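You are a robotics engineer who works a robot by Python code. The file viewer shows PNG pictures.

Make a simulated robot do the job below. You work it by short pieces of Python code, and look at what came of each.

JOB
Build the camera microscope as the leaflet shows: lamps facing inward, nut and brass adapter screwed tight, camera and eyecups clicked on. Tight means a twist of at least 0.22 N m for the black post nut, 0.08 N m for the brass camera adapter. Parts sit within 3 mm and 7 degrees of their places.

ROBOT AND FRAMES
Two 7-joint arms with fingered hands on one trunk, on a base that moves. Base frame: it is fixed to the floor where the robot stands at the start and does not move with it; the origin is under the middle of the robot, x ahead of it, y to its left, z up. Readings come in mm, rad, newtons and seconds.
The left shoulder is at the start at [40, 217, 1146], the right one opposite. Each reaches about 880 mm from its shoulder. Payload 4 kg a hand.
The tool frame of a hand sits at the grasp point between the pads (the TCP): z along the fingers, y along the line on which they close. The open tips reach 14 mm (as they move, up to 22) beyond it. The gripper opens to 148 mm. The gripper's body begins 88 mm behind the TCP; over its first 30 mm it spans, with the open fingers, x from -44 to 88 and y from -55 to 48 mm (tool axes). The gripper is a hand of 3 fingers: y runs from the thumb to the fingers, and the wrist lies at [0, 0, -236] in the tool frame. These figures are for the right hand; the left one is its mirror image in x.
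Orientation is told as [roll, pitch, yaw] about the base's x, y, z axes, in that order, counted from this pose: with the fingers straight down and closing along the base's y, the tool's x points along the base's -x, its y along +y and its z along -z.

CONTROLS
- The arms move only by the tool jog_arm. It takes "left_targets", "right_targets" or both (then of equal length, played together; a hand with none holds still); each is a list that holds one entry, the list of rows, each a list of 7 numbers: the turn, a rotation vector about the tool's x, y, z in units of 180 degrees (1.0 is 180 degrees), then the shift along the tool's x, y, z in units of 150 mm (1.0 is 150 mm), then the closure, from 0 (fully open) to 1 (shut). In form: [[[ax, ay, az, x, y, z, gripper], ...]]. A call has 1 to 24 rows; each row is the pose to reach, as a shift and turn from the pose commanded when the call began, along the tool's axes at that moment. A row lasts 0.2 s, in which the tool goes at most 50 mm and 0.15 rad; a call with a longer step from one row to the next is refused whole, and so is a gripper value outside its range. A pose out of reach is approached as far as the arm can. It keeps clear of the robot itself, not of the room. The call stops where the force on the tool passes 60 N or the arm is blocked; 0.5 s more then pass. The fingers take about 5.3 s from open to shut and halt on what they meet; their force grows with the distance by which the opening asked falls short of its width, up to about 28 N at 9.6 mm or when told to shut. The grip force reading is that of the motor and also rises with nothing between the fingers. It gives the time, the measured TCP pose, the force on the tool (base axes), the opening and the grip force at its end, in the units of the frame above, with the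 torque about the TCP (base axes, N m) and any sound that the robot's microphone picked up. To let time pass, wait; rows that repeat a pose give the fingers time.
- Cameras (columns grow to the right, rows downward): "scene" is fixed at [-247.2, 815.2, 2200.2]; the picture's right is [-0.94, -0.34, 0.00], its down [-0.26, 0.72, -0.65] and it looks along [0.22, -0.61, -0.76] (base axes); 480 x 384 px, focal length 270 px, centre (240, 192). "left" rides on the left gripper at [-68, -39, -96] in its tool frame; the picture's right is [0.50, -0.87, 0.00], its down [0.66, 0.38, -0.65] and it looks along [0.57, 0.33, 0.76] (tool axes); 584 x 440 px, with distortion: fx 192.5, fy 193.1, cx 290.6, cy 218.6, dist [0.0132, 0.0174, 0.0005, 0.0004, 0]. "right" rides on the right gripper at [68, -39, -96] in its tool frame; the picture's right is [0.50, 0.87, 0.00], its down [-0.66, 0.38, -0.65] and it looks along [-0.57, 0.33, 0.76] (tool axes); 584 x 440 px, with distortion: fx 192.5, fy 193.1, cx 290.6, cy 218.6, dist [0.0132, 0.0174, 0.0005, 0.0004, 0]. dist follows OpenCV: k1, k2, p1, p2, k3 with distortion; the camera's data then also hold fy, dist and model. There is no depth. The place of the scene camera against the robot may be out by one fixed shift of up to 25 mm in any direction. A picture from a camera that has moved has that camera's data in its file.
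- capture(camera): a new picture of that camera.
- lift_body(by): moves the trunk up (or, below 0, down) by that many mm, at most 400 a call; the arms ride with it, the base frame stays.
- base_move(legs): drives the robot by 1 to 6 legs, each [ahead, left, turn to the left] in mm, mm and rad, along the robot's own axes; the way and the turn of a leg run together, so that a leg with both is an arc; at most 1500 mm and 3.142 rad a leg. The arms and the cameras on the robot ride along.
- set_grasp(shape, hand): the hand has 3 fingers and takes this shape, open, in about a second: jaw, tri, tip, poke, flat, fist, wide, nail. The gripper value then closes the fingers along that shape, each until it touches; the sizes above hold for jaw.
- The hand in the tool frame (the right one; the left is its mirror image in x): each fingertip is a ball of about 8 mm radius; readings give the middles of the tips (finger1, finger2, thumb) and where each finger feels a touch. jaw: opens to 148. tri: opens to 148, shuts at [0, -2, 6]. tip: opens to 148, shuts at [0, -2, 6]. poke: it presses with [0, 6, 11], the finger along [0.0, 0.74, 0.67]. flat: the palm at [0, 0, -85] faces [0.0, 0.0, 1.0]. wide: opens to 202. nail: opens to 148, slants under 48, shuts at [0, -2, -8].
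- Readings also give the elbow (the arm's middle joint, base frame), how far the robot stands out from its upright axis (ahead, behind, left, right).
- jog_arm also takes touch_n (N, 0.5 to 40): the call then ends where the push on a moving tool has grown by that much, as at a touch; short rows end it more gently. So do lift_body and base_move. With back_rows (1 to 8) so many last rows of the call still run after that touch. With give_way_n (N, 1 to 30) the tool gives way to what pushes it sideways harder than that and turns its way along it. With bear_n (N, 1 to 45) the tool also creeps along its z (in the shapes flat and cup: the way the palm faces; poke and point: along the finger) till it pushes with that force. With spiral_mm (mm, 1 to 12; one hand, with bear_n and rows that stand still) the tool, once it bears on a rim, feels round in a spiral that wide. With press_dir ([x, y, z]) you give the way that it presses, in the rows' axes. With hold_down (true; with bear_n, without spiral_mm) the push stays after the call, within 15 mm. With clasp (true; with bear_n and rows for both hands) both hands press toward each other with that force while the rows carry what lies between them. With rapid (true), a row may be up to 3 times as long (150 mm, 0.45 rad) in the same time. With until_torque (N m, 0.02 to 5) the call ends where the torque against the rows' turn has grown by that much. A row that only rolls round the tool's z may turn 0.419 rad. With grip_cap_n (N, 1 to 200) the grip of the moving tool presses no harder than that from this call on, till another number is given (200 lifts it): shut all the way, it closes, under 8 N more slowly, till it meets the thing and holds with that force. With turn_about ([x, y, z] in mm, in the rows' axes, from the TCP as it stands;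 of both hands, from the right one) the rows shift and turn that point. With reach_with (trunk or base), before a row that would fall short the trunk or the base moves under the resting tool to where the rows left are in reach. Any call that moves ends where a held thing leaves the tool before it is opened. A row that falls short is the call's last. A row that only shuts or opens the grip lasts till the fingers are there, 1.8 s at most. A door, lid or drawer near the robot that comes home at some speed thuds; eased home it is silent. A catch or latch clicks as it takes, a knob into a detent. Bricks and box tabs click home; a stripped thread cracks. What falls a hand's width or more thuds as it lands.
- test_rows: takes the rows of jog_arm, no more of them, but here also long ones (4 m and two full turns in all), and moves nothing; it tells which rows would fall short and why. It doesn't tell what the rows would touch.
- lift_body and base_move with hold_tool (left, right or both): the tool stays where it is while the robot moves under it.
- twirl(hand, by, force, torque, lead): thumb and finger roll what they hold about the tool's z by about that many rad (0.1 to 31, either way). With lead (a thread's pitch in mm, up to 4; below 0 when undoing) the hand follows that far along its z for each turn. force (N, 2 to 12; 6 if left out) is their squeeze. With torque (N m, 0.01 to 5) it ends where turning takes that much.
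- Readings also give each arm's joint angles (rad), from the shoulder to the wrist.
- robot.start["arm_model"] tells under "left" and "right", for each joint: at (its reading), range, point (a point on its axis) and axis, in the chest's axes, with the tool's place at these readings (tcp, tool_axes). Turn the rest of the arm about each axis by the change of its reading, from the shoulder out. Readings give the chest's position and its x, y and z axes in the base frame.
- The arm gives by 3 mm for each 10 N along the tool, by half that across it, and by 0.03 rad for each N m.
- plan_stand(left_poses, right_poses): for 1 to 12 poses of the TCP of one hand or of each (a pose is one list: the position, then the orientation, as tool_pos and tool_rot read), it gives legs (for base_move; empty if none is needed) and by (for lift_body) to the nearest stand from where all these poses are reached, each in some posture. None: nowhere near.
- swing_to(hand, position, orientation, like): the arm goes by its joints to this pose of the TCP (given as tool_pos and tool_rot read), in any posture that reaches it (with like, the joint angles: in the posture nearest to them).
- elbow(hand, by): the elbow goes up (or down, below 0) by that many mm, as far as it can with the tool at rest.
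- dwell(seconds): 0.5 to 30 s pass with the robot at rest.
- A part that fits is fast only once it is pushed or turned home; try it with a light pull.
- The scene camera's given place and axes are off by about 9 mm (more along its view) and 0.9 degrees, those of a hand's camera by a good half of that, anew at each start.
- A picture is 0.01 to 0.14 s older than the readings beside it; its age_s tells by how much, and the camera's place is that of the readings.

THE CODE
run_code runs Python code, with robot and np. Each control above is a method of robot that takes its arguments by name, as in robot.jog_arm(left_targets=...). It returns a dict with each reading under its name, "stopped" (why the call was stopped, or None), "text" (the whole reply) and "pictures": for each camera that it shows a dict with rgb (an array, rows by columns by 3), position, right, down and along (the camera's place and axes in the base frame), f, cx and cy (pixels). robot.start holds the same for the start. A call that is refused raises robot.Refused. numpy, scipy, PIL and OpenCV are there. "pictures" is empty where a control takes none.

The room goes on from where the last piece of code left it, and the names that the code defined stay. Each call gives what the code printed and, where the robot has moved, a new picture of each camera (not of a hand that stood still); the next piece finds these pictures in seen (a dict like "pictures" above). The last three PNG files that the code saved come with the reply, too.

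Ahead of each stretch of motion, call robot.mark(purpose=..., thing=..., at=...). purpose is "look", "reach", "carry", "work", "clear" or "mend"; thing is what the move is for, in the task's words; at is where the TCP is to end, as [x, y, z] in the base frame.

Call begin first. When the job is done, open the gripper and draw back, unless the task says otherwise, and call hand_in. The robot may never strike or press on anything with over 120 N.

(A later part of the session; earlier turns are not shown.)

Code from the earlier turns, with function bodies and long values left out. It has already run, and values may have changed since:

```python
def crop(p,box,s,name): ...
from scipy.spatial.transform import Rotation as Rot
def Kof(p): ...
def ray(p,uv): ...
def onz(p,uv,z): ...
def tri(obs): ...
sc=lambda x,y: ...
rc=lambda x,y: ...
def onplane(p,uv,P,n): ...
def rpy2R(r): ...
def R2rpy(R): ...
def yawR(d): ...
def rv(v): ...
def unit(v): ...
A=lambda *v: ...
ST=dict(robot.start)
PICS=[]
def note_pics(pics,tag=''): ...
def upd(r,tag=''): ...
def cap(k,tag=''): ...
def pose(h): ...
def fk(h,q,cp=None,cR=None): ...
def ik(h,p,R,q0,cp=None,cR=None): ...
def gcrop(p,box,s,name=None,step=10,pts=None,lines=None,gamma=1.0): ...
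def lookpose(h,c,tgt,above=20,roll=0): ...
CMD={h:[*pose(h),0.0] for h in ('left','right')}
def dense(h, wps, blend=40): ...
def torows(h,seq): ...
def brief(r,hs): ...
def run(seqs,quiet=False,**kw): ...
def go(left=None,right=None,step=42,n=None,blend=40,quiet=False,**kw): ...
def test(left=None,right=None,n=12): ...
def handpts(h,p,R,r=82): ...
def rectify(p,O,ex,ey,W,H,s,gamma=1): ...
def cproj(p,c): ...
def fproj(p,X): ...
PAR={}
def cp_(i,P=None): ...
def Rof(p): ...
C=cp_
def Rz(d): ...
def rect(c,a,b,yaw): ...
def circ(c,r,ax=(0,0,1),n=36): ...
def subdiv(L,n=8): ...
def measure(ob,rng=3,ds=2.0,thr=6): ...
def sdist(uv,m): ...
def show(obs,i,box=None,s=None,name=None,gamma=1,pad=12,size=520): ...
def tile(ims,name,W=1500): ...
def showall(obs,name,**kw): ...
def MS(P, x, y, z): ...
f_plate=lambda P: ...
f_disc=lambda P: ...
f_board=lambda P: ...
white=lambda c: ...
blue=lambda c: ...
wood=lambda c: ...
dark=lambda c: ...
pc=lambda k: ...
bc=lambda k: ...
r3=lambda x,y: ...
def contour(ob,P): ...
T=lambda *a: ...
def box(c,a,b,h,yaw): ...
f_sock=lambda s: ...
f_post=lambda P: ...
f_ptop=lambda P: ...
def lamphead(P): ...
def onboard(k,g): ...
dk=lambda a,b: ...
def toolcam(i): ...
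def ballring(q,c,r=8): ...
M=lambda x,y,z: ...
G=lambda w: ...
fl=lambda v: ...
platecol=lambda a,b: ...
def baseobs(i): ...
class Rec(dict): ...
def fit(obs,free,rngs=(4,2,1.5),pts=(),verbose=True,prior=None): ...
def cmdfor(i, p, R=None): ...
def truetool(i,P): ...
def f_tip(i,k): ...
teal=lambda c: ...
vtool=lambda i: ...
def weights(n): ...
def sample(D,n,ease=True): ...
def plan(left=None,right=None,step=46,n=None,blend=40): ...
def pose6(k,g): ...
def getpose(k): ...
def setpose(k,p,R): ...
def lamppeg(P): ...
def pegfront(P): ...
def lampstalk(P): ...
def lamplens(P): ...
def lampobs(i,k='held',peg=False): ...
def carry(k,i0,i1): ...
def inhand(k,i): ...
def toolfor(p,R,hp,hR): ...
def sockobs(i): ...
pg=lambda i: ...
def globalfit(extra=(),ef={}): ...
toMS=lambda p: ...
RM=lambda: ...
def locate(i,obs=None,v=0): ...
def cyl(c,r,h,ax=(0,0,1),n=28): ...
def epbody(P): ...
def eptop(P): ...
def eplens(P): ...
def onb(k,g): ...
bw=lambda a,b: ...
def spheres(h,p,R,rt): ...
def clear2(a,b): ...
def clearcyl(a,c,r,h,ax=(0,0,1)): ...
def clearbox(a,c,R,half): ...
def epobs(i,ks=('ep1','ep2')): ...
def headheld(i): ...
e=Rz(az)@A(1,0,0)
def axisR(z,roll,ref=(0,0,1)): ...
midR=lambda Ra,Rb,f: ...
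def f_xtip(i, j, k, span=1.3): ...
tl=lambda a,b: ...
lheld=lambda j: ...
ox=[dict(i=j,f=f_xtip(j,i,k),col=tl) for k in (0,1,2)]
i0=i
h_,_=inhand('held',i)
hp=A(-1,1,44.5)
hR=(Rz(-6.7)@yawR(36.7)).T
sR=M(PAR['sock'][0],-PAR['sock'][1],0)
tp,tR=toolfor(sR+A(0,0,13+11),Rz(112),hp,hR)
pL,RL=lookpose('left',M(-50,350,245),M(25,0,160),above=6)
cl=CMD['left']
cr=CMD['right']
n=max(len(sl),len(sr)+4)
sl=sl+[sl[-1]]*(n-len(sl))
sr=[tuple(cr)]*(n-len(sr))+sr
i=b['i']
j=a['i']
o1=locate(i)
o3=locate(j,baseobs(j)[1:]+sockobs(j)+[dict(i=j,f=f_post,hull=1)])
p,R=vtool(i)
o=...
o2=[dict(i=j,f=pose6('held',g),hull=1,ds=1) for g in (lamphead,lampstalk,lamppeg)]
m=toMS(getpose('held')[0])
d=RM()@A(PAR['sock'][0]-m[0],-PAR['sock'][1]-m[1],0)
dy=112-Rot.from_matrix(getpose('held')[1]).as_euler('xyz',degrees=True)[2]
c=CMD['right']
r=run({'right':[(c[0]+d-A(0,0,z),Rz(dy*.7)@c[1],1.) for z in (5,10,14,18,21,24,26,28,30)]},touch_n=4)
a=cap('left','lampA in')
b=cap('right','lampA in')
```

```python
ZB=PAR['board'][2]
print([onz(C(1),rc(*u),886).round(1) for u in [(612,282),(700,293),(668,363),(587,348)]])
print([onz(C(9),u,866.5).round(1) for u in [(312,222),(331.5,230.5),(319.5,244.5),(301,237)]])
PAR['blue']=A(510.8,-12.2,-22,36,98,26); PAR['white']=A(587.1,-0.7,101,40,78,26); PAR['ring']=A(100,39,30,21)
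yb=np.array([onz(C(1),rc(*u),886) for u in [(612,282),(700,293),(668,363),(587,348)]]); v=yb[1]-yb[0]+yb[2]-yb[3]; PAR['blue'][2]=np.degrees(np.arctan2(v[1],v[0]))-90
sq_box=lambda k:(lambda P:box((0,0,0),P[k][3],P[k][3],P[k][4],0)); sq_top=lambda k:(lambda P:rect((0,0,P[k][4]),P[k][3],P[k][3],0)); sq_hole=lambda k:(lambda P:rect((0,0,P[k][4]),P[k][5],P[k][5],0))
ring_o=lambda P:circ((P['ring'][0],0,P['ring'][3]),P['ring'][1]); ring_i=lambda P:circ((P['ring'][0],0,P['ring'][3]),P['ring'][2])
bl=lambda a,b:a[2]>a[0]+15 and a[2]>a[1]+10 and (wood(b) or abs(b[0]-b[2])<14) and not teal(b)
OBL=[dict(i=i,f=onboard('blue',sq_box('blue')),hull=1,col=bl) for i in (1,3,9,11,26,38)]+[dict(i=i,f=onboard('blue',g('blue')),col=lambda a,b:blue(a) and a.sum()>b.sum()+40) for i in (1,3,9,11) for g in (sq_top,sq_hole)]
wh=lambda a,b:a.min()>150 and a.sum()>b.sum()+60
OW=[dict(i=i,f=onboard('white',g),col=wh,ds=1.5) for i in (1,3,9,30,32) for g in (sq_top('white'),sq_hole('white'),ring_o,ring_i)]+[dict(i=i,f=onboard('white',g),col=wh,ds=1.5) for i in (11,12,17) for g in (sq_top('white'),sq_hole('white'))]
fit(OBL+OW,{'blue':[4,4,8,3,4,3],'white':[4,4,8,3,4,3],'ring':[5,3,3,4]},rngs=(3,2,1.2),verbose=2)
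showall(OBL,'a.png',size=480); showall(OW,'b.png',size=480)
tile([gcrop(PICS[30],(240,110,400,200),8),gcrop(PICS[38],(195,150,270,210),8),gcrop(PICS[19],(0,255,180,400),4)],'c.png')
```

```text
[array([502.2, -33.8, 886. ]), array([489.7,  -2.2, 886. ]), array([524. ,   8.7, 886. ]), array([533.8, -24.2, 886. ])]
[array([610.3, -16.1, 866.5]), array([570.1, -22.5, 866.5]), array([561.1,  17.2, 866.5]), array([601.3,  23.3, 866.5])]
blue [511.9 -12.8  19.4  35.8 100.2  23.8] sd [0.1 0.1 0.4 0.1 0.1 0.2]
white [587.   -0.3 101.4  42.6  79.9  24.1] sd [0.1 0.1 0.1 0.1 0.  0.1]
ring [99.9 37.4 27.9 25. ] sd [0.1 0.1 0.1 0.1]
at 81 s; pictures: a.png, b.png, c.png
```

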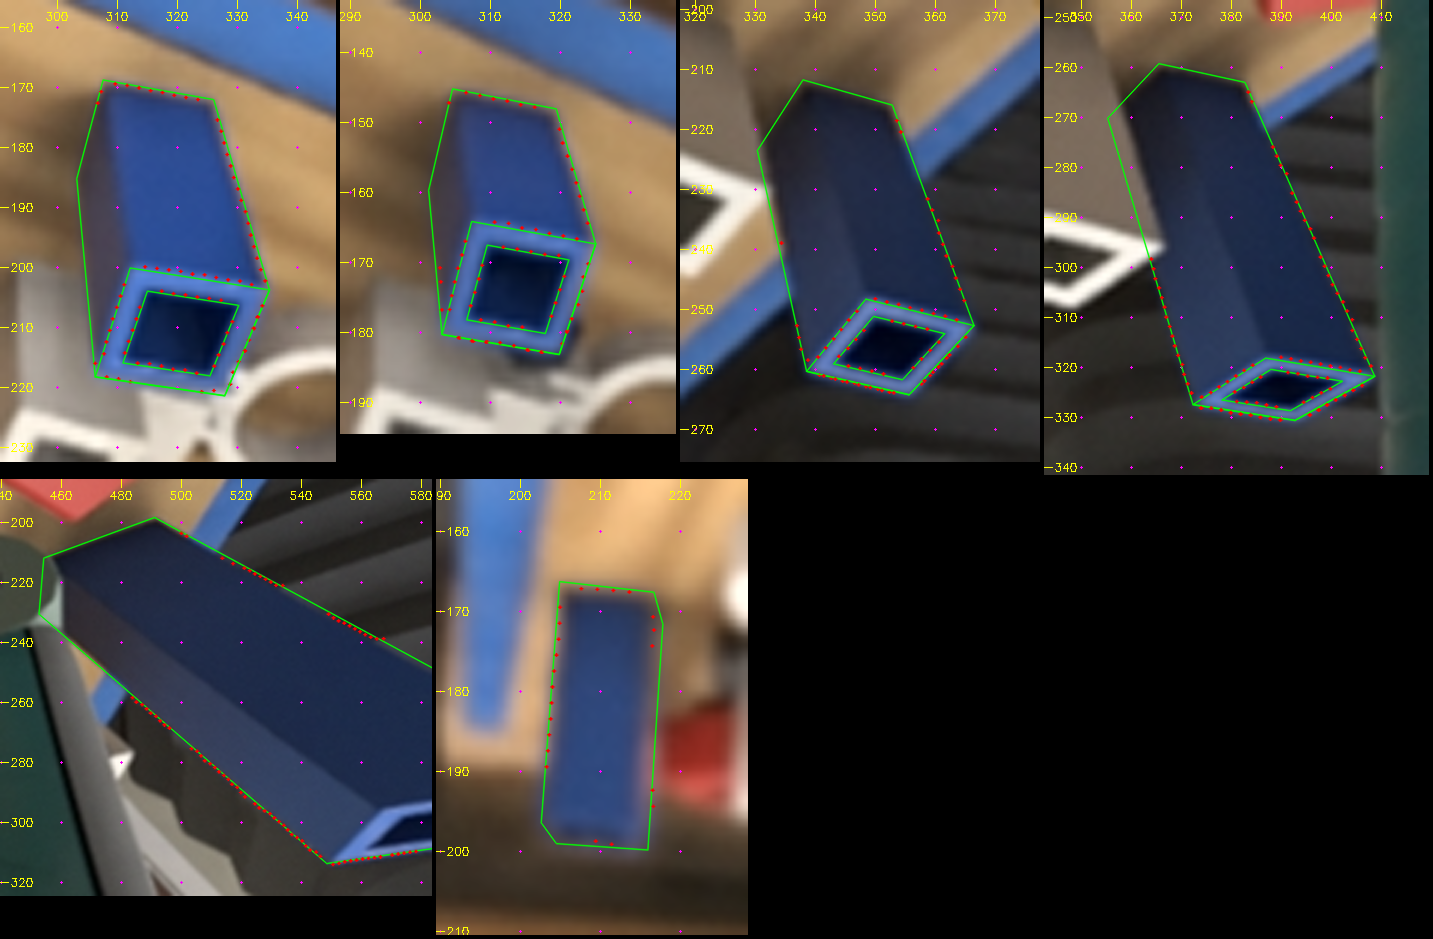

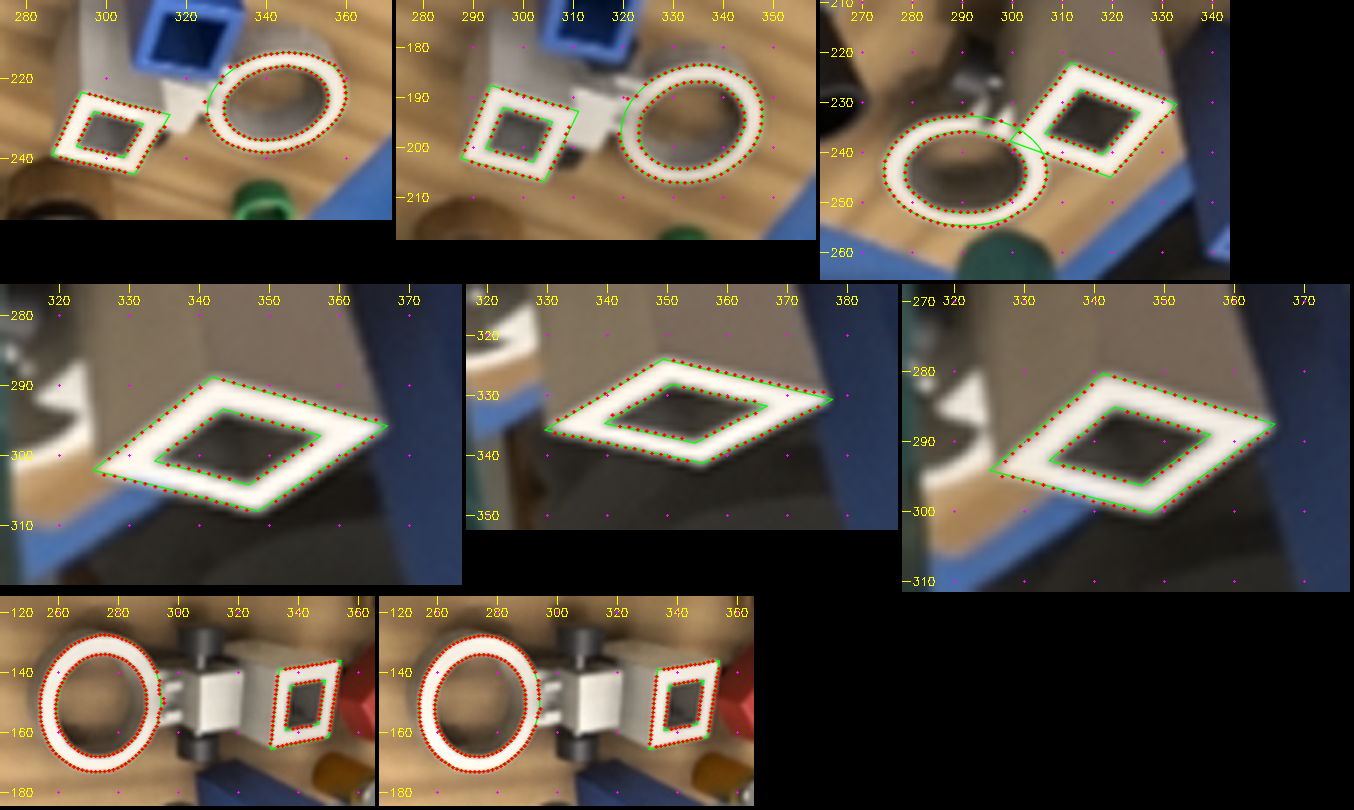

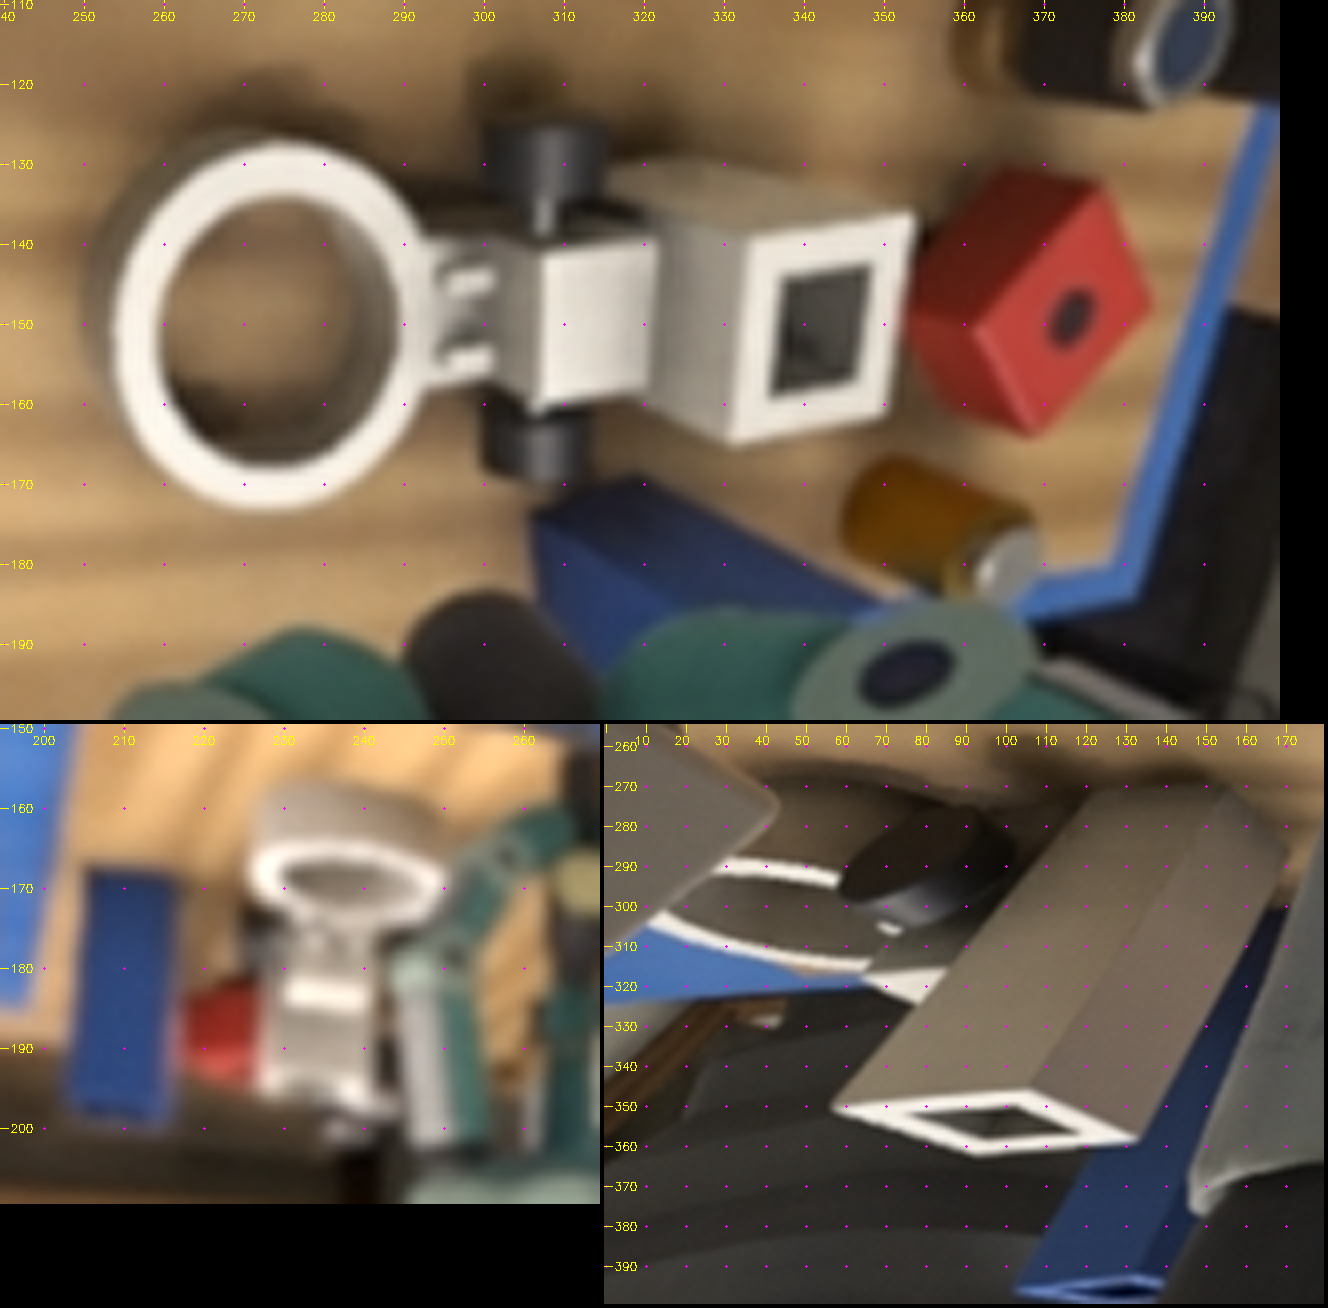

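```python
c=CMD['right']; robot.mark(purpose='clear',thing='second lamp',at=fl(c[0]+A(0,0,70)))
r=go(right=[(None,None,G(50))],n=1,quiet=True)
bl_=PAR['blue']; gR=yawR(bl_[2]+90); gp=A(bl_[0],bl_[1],ZB+100-11+5.5)+gR@A(0,5,0)
robot.mark(purpose='reach',thing='blue sleeve',at=fl(gp))
r=go(right=[(c[0]+A(0,0,85),),(gp+A(10,60,80),gR,G(62)),(gp+A(0,-1.5,30),gR)],blend=30)
a=cap('left','lamps in'); b=cap('right','above blue'); i=b['i']; j=a['i']
def whiteobs(i): return [dict(i=i,f=onboard('white',g),col=wh,ds=1.5) for g in (sq_top('white'),sq_hole('white'),ring_o,ring_i)]
ob=[dict(i=i,f=onboard('blue',sq_box('blue')),hull=1,col=bl)]+[dict(i=i,f=onboard('blue',g('blue')),col=lambda a,b:blue(a) and a.sum()>b.sum()+40) for g in (sq_top,sq_hole)]
o1=locate(i,[baseobs(i)[2]]+whiteobs(i))
fit(ob,{'blue':[2,2,3,1,1,1]},rngs=(3,2,1.5))
setpose('L2',M(PAR['sock'][0],-PAR['sock'][1],0),Rz(112)); PAR['pic%d'%j]=PAR['pic38'].copy()
tile([show(ob+o1,i,(200,120,400,270),4),show([dict(i=j,f=pose6(k,g),hull=1) for k in('L1','L2') for g in (lamphead,lampstalk)],j,(245,75,305,180),6,gamma=.6)],'a.png')
```

```text
t 85.9 stopped: None
right [507.9, -17.9, 910.9] [  0.1  -0.2 109.5] F [0.9, -0.4, 1.1] T [-0.04, 0.0, 0.02] w 62.4 gf 0.0 [[32.6, 20.3, 6.0], [-32.6, 19.3, 4.6], [0.1, -39.4, 5.7]]
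   right joints allow a turn about the tool's z of : [2.443, -3.491]
pic 42 left lamps in
pic 43 right above blue
pic 43 [ 1.   0.6 -0.9 -0.4  1.1  0.5] tool [508.4 -16.3 911.8] [  0.1  -0.1 109.6]
blue [511.5 -13.5  18.9  35.6 100.4  25.2] sd [0.5 0.4 0.3 0.3 0.9 0.2]
rms [(43, 37, 0.13), (43, 79, 0.16), (43, 55, 0.11)]
at 86 s; pictures: scene, right, a.png
```

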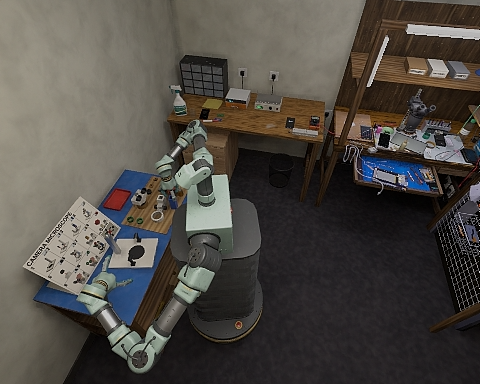

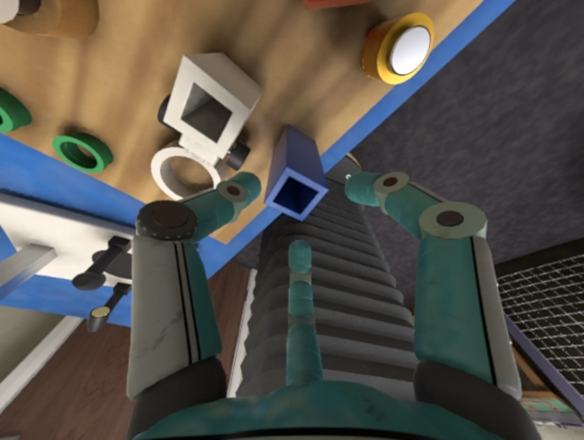

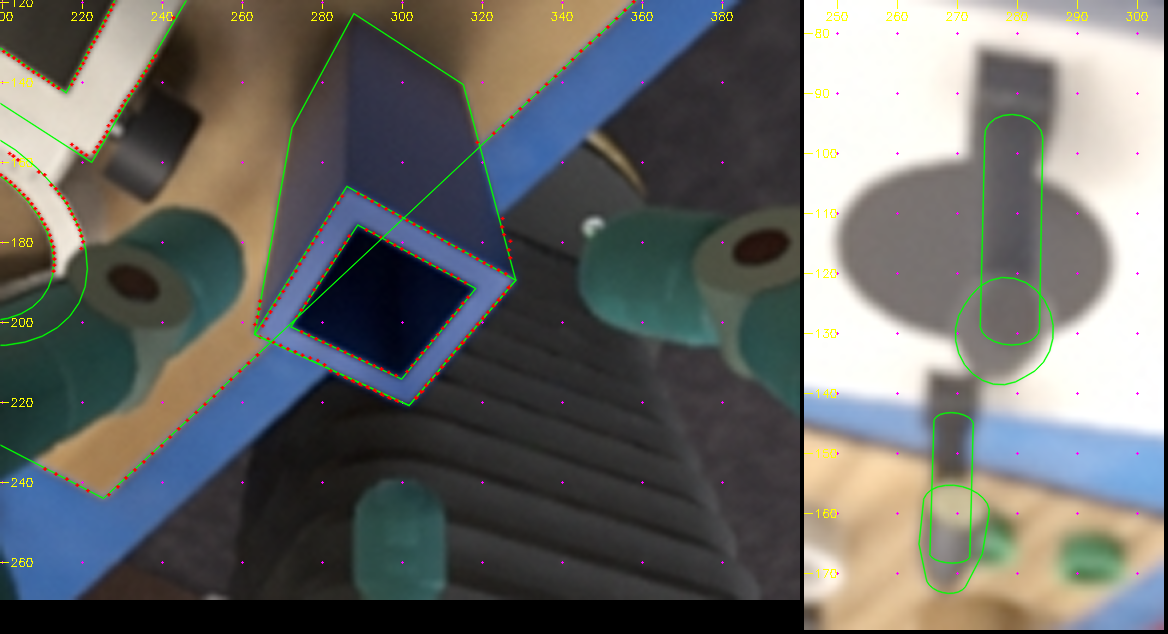

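```python
PAR['blue'][3:]=A(35.8,100,25.2); bl_=PAR['blue']; gR=yawR(bl_[2]+90); gp=A(bl_[0],bl_[1],ZB+100-11+5.5)+gR@A(0,4.5,0)
pc_,Rc_=cmdfor(i,gp,gR)
r=go(right=[(pc_,Rc_,G(62))],n=2,quiet=True)
r=go(right=[(None,None,1.0)],n=1,grip_cap_n=10)
b=cap('right','blue gripped'); i=b['i']; o1=locate(i,[baseobs(i)[2]]+whiteobs(i))
setpose('held',A(bl_[0],bl_[1],ZB),Rz(bl_[2]))
def blueheld(i): return [dict(i=i,f=pose6('held',sq_box('blue')),hull=1,col=lambda a,b:not teal(a) and not teal(b) and (wood(b) or b.min()>130))]+[dict(i=i,f=pose6('held',g('blue')),col=lambda a,b:blue(a) and a.sum()>b.sum()+40 and not teal(b)) for g in (sq_top,sq_hole)]
o=blueheld(i); fit(o,{'held':[2,2,2,3,3,5]},rngs=(4,2,1.5)); inhand('held',i)
show(o,i,(220,130,380,280),5,'a.png');pass
```

```text
t 88.6 stopped: None
right [506.6, -15.5, 881.9] [  0.1  -0.1 109.1] F [-0.2, -0.2, -0.5] T [-0.02, 0.0, 0.01] w 38.0 gf 9.8 [[23.1, 13.7, 5.1], [-25.0, 12.4, 4.5], [-0.7, -23.9, 5.2]]
   left_mean force : [0.16, -0.14, 0.0]
   right_mean force : [-0.03, -0.01, 0.18]
   right_touch : [[17.2, 12.4, 5.5], [-18.7, 12.3, 4.8], [-0.3, -17.8, 4.8]]
   right joints allow a turn about the tool's z of : [2.269, -3.665]
pic 44 right blue gripped
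pic 44 [ 1.   1.  -2.  -1.1  1.8 -0. ] tool [507.7 -14.6 883.9] [  0.2  -0.2 109. ]
held [507.6 -15.2 788.7  -0.9   2.7   1. ] sd [0.3 0.2 0.3 0.1 0.1 0.3]
rms [(44, 17, 0.42), (44, 51, 0.26), (44, 43, 0.05)]
held world [507.634 -15.157 788.683] [-0.849  2.752 19.891] axis [0.04  0.03  0.999] in tool [ 0.804  0.032 95.171] [-0.018 -0.045 -0.999]
at 89 s; pictures: scene, right, a.png
```

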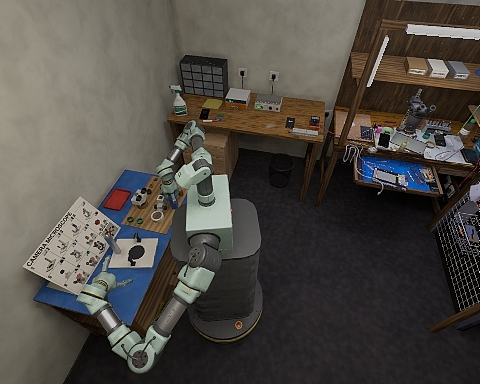

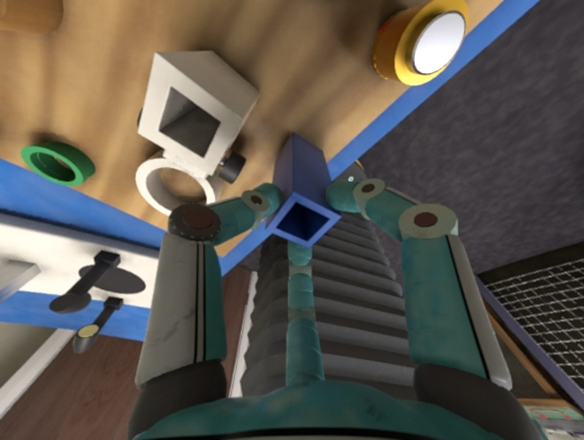

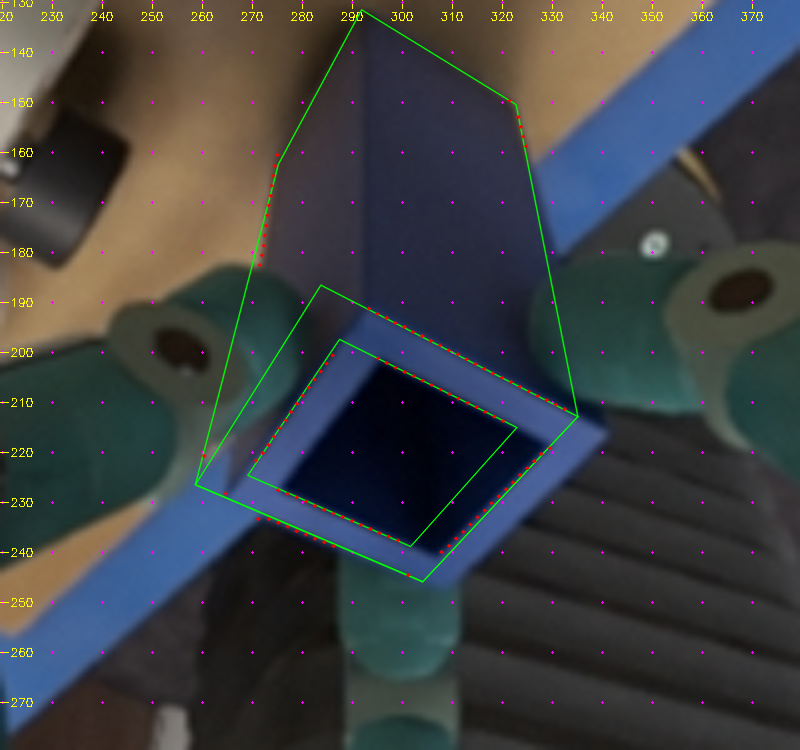

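```python
p,R=vtool(i); setpose('held',p+R@A(-.6,0,95),Rz(bl_[2])); fit(o,{'held':[2,2,2,3,3,5]},rngs=(3,2,1.5)); inhand('held',i)
c=CMD['right']; post=M(PAR['post'][0],0,0)
robot.mark(purpose='carry',thing='blue sleeve onto the post',at=fl(post+A(0,0,110)))
r=run({'right':[(c[0]+A(0,0,z),c[1],1.) for z in (5,18,40)]})
i0=i; b=cap('right','blue lifted'); i=b['i']; o1=locate(i,[baseobs(i)[2]]+whiteobs(i)); carry('held',i0,i)
def blueheld(i): return [dict(i=i,f=pose6('held',sq_box('blue')),hull=1,col=lambda a,b:not teal(a) and not teal(b),thr=4)]+[dict(i=i,f=pose6('held',g('blue')),col=lambda a,b:blue(a) and a.sum()>b.sum()+40 and not teal(b)) for g in (sq_top,sq_hole)]
o=blueheld(i); fit(o,{'held':[2,2,2,3,3,5]},rngs=(3,2,1.5)); hp,hR=inhand('held',i)
show(o,i,(220,120,380,280),5,'a.png');pass
```

```text
held [508.1 -15.1 789.1  -0.8  -0.3  -0.8] sd [0.3 0.2 0.2 0.1 0.1 0.3]
rms [(44, 18, 0.07), (44, 80, 0.08), (44, 63, 0.11)]
held world [508.071 -15.105 789.139] [-0.781 -0.327 18.11 ] axis [-0.01   0.011  1.   ] in tool [ 0.896 -0.397 94.714] [-0.017  0.008 -1.   ]
t 89.8 stopped: None
right [506.8, -15.7, 923.3] [  0.1  -0.2 109.1] F [0.2, 0.4, 0.0] T [0.0, 0.0, -0.01] w 37.9 gf 10.3 [[23.1, 13.7, 5.1], [-25.0, 12.4, 4.5], [-0.7, -23.9, 5.2]]
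   right_touch : [[16.9, 12.0, 4.9], [-18.7, 12.6, 4.8], [-0.5, -17.7, 5.1]]
   right joints allow a turn about the tool's z of : [2.443, -3.491]
pic 45 right blue lifted
pic 45 [ 0.6 -0.2 -1.8  0.5  0.3 -1.3] tool [507.  -14.8 923.5] [  0.1  -0.2 109.1]
held [507.6 -15.2 828.9  -0.   -0.2  -0.2] sd [0.2 0.2 0.2 0.1 0.1 0.3]
rms [(45, 98, 0.1), (45, 82, 0.08), (45, 63, 0.08)]
held world [507.585 -15.246 828.861] [-0.739 -0.497 17.882] axis [-0.012  0.01   1.   ] in tool [ 1.002 -0.65  94.664] [-0.017  0.011 -1.   ]
at 90 s; pictures: scene, right, a.png
```

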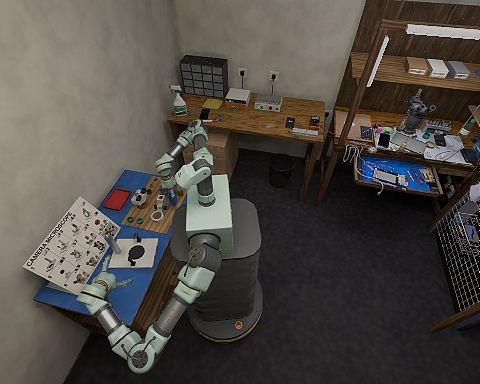

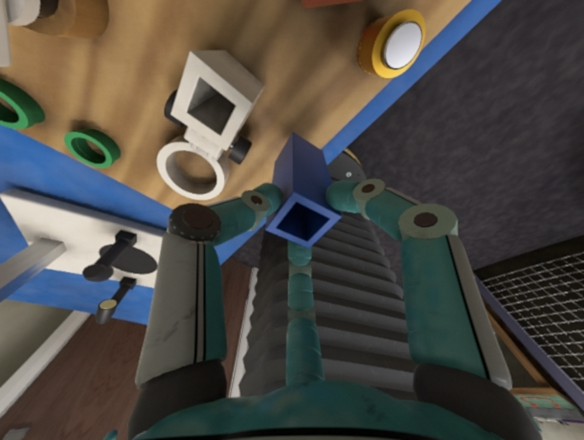

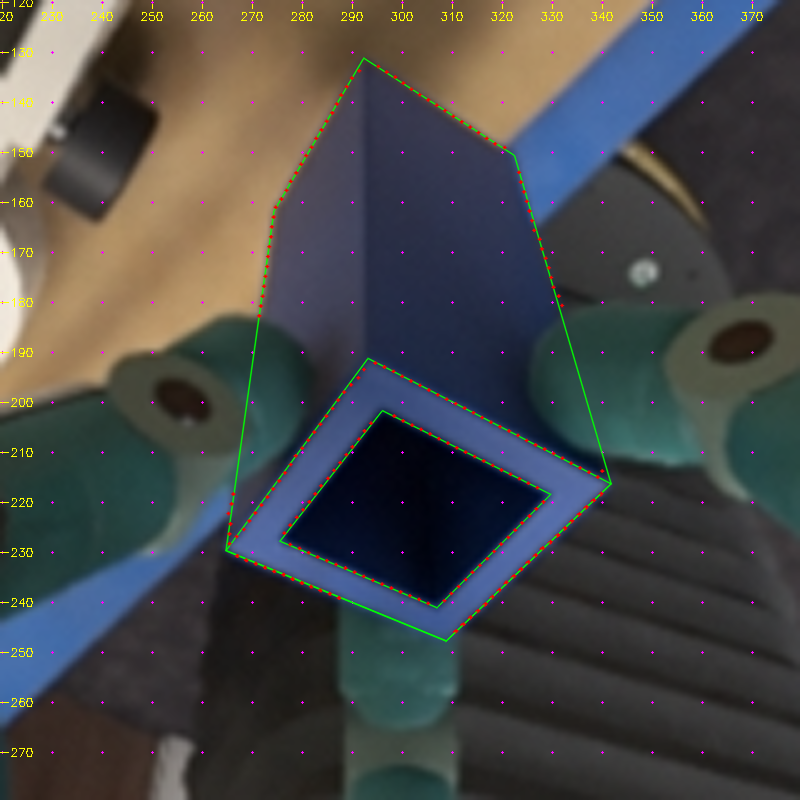

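```python
tp,tR=toolfor(post+A(0,0,204),Rz(22),hp,hR); p0=CMD['right'][0]
r=go(right=[(p0+A(10,25,80),),(tp+A(-25,-80,25),tR),(tp+A(0,-1,0),tR)])
i0=i; a=cap('left','blue over post'); b=cap('right','blue over post'); i=b['i']; j=a['i']
def postobs(i,**kw): return [dict(i=i,f=f_post,hull=1,**kw)]
def lampsobs(i): return [dict(i=i,f=pose6(k,lamphead),hull=1,col=dk,w=.3) for k in('L1','L2')]
o1=locate(i,baseobs(i)+sockobs(i)+postobs(i,col=lambda a,b:b.min()>150 and a.sum()<b.sum()-40 and not blue(a))); carry('held',i0,i)
o=blueheld(i); fit(o,{'held':[2,2,2,3,3,5]},rngs=(3,2,1.5)); hp,hR=inhand('held',i); print(toMS(getpose('held')[0]),PAR['post'])
o3=locate(j,baseobs(j)[1:]+sockobs(j)+postobs(j)); o2=[dict(i=j,f=pose6('held',sq_box('blue')),hull=1)]
tile([show(o+o1,i,(230,60,370,260),5),show(o2+o3,j,(290,190,360,280),8)],'a.png')
```

```text
t 94.2 stopped: None
right [636.8, 383.5, 1098.7] [  0.4  -1.  113.4] F [0.5, 0.2, -1.5] T [0.0, 0.04, 0.03] w 38.0 gf 9.7 [[23.8, 14.6, 5.3], [-23.8, 14.6, 5.9], [0.2, -23.2, 4.4]]
   right_touch : [[16.9, 14.5, 4.8], [-18.7, 14.2, 5.3], [-0.8, -17.3, 5.0]]
   right joints allow a turn about the tool's z of : [2.967, -3.316]
pic 46 left blue over post
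pic 47 right blue over post
pic 47 [ 0.7  0.4  0.7 -0.7 -0.1  0.8] tool [ 636.8  383.5 1097.2] [  0.5  -1.2 113.4]
held [ 635.3  385.6 1002.6    0.9   -0.5   -0.2] sd [0.2 0.2 0.2 0.1 0.1 0.3]
rms [(47, 101, 0.15), (47, 79, 0.07), (47, 64, 0.1)]
held world [ 635.311  385.624 1002.624] [ 1.152 -0.621 21.994] axis [-0.003 -0.023  1.   ] in tool [-0.486 -0.233 94.638] [-0.002  0.019 -1.   ]
[ 82.465   0.448 201.688] [ 84.598   0.     23.522 177.052]
pic 46 [ 1.  -1.5 -1.3 -0.3  2.6  1.2] tool [ 447.9  562.1 1026.8] [ 24.   35.2 162.3]
at 94 s; pictures: scene, right, a.png
```

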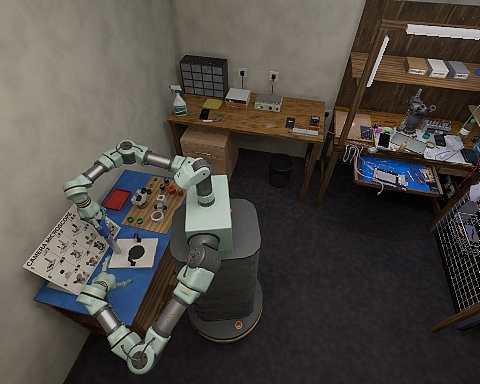

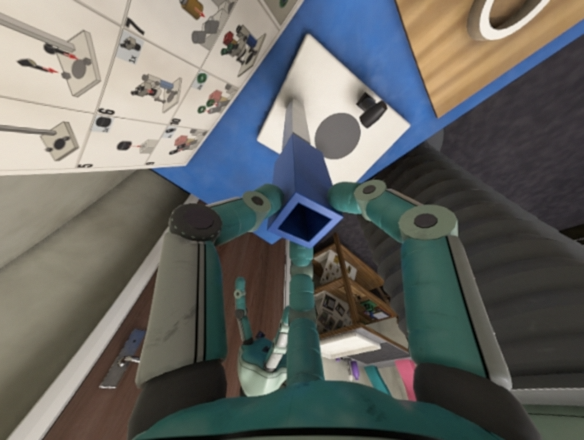

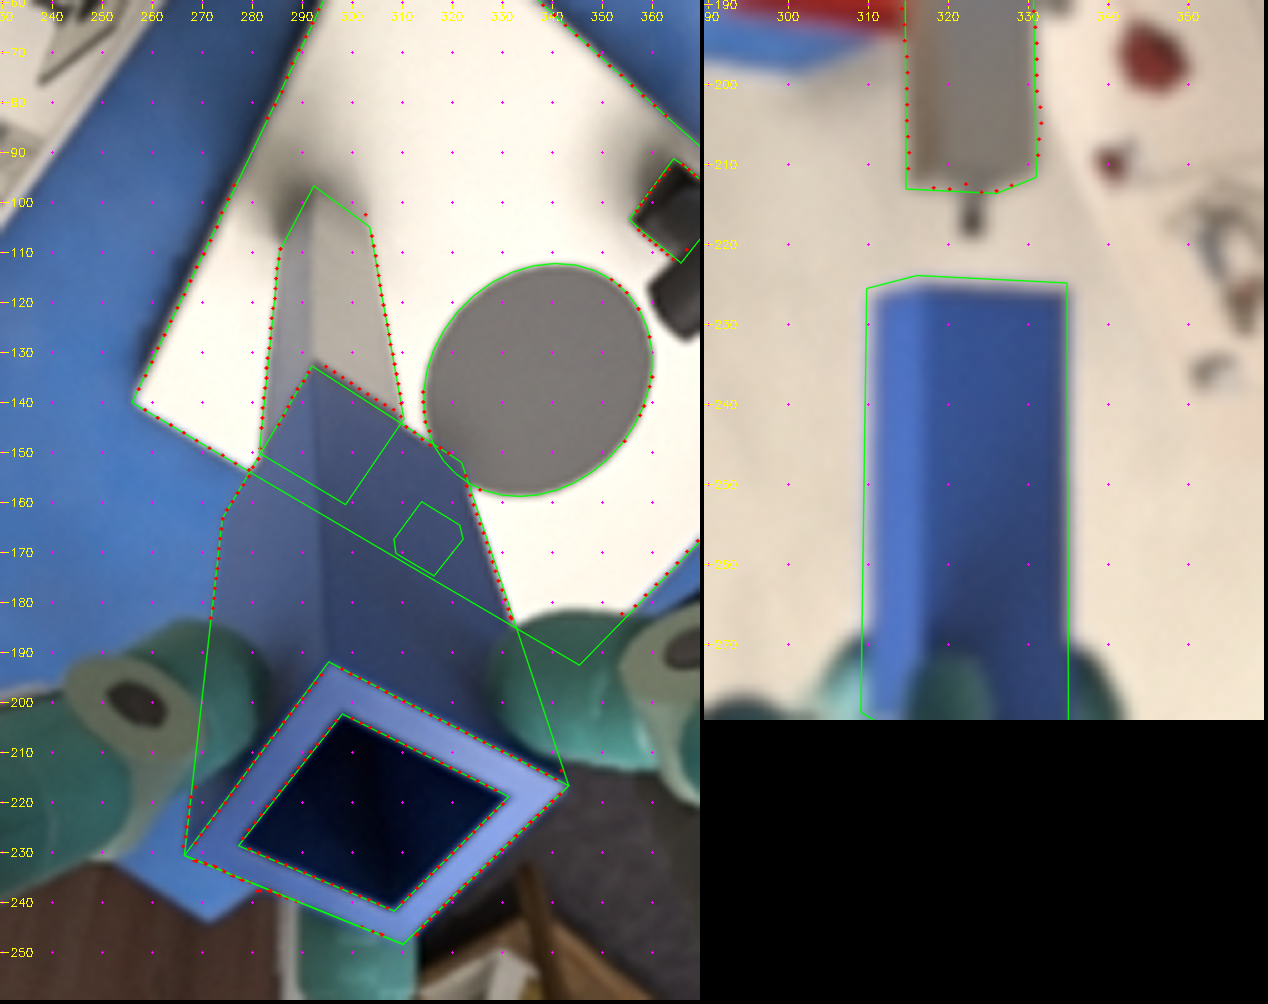

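```python
def heldseq(i,pts,R,g=1.):
    return [(*cmdfor(i,*toolfor(p,R,hp,hR)),g) for p in pts]
pp=post+RM()@A(-.3,0,0)
r=run({'right':heldseq(i,[pp+A(0,0,z) for z in (195,188,182,177,172,165,155)],Rz(22))},touch_n=3)
i0=i; b=cap('right','blue on post'); i=b['i']
o1=locate(i,baseobs(i)+sockobs(i)+postobs(i,col=lambda a,b:b.min()>150 and a.sum()<b.sum()-40 and not blue(a))); carry('held',i0,i)
o=blueheld(i); fit(o,{'held':[2,2,2,3,3,5]},rngs=(3,2,1.5)); hp,hR=inhand('held',i); print(toMS(getpose('held')[0]))
show(o+o1,i,(230,60,370,260),4,'a.png');pass
```

```text
t 96.6 stopped: None
right [640.6, 385.9, 1052.4] [  1.1   0.1 113.3] F [-0.2, -0.2, -1.3] T [0.01, -0.01, -0.01] w 37.5 gf 9.8 [[23.8, 14.6, 5.3], [-23.8, 14.6, 5.9], [0.2, -23.2, 4.4]]
   right_touch : [[16.8, 14.7, 5.1], [-17.8, 14.5, 5.1], [0.4, -17.4, 5.1]]
   right joints allow a turn about the tool's z of : [2.967, -3.491]
pic 48 right blue on post
pic 48 [ 2.5 -0.6  0.2  0.2  1.3  0.7] tool [ 638.7  386.2 1051. ] [  1.2  -0.  113.3]
held [636.5 386.1 956.3   0.2   0.2   0.2] sd [0.2 0.2 0.2 0.1 0.1 0.3]
rms [(48, 105, 0.11), (48, 80, 0.06), (48, 64, 0.1)]
held world [636.532 386.083 956.272] [ 0.096  0.263 22.117] axis [0.005 0.    1.   ] in tool [-0.763  0.155 94.791] [ 0.001  0.016 -1.   ]
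[ 83.769   0.417 155.337]
at 97 s; pictures: scene, right, a.png
```

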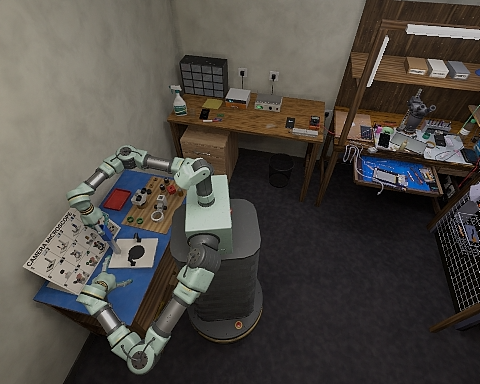

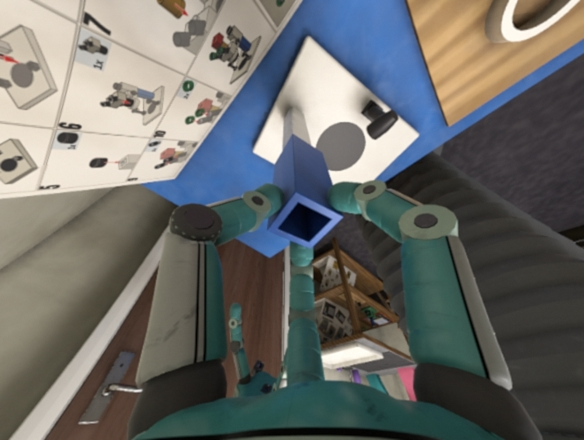

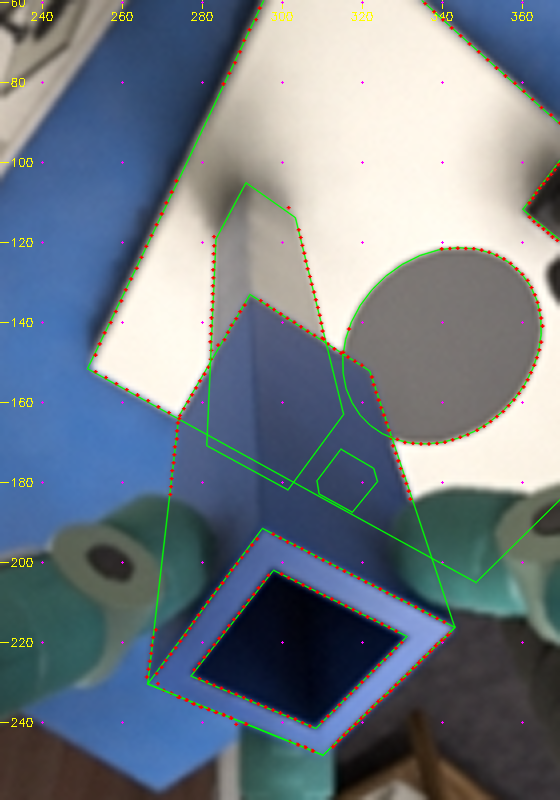

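```python
c=CMD['right']
r=run({'right':[(c[0]+A(0,0,-z),c[1],1.) for z in np.linspace(0,142,9)[1:]]},touch_n=5)
i0=i; b=cap('right','blue down'); i=b['i']; a=cap('left','blue down')
o1=locate(i,baseobs(i)+sockobs(i)); carry('held',i0,i); print(toMS(getpose('held')[0]))
tile([gcrop(b,(200,120,400,400),3),gcrop(a,(270,100,380,240),6)],'a.png')
```

```text
t 102.8 stopped: None
right [638.7, 386.1, 909.7] [  1.3   0.1 113.3] F [-1.1, -1.0, 0.5] T [-0.01, 0.0, 0.01] w 37.5 gf 10.4 [[23.8, 14.6, 5.3], [-24.5, 14.5, 4.5], [0.2, -23.2, 4.4]]
   right_touch : [[16.7, 14.1, 4.6], [-19.3, 15.3, 5.6], [0.3, -17.4, 5.3]]
   right joints allow a turn about the tool's z of : [2.793, -3.491]
pic 49 right blue down
pic 50 left blue down
pic 49 [-1.4  1.2  0.3 -0.3 -0.8  1.2] tool [639.8 387.6 910.3] [  1.2  -0.1 113.3]
[85.269  1.483 14.583]
at 103 s; pictures: scene, right, a.png
```

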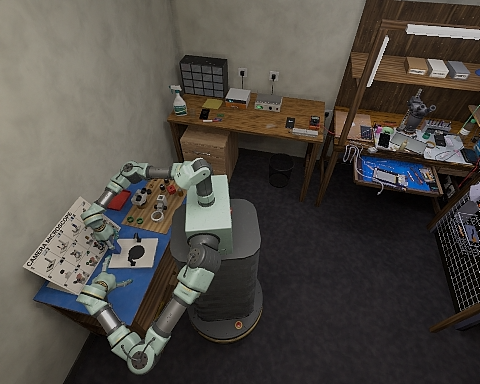

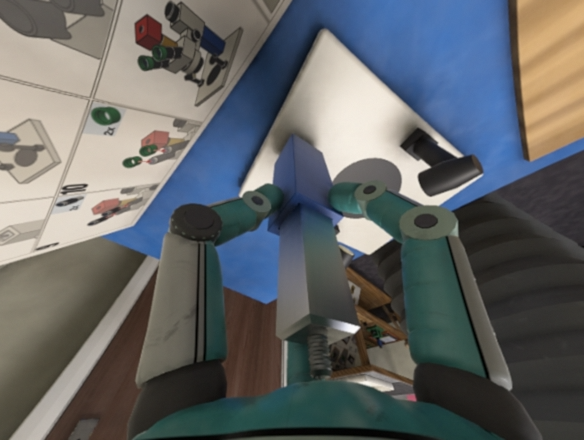

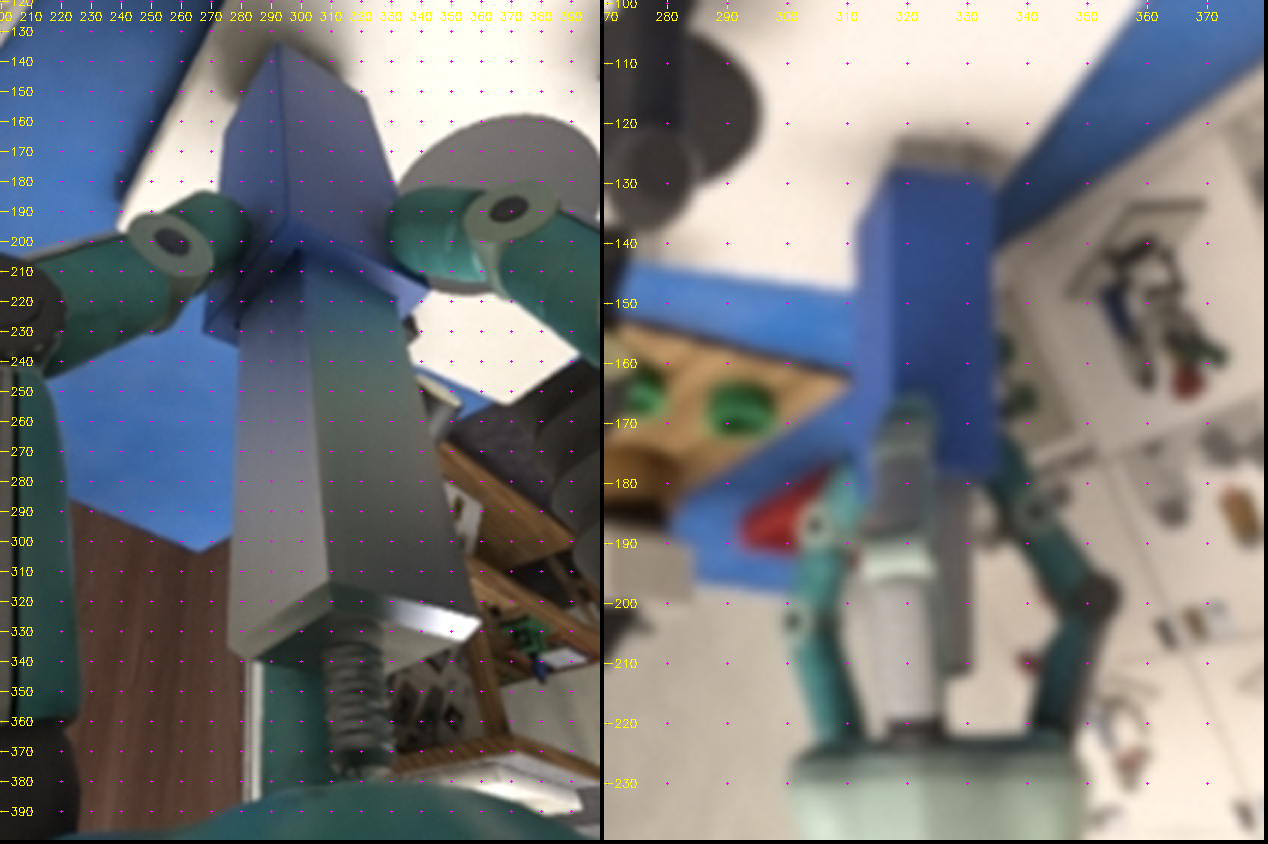

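```python
c=CMD['right']; robot.mark(purpose='clear',thing='blue sleeve',at=fl(c[0]+A(0,0,110)))
r=run({'right':[(c[0]-A(0,0,2),c[1],1.),(c[0]-A(0,0,2),c[1],G(56))]})
w_=PAR['white']; gR=yawR(w_[2]-90); gp=A(w_[0],w_[1],ZB+66+5.5)
robot.mark(purpose='reach',thing='white holder',at=fl(gp))
r=go(right=[(c[0]+A(0,0,135),None,G(66)),(gp+A(0,60,100),gR),(gp+A(0,-1.5,32),gR)],blend=25)
a=cap('left','blue seated'); b=cap('right','above white'); i=b['i']; j=a['i']
o1=locate(i,[baseobs(i)[2]]+whiteobs(i)+epobs(i))
PAR['pic%d'%j]=PAR['pic46'].copy(); setpose('B',post,Rz(22))
tile([show(o1,i,(200,120,440,290),4),show([dict(i=j,f=pose6('B',sq_box('blue')),hull=1)],j,(290,105,360,230),5,gamma=.8)],'a.png')
im=crop(PICS[49],(0,0,300,240),4,'b.png')
```

```text
t 104.0 stopped: None
right [640.1, 387.1, 907.5] [  1.3   0.1 113.3] F [0.0, 1.0, 0.2] T [0.01, -0.01, 0.0] w 56.3 gf 0.2 [[31.2, 17.4, 6.1], [-31.6, 18.2, 5.4], [0.1, -35.3, 4.9]]
   right joints allow a turn about the tool's z of : [2.793, -3.491]
t 109.9 stopped: None
right [587.2, -2.7, 891.1] [ 0.1  0.3 11.6] F [-0.1, 0.2, -0.2] T [0.02, 0.01, 0.0] w 66.7 gf 0.0 [[35.1, 20.4, 5.6], [-35.0, 19.1, 5.7], [-0.1, -40.6, 4.9]]
   right joints allow a turn about the tool's z of : [0.873, -5.236]
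pic 51 left blue seated
pic 52 right above white
pic 52 [-0.3  1.2 -0.5 -0.3 -1.7 -0.6] tool [587.4  -1.1 890.6] [ 0.1  0.2 11.5]
at 110 s; pictures: scene, right, a.png, b.png
```

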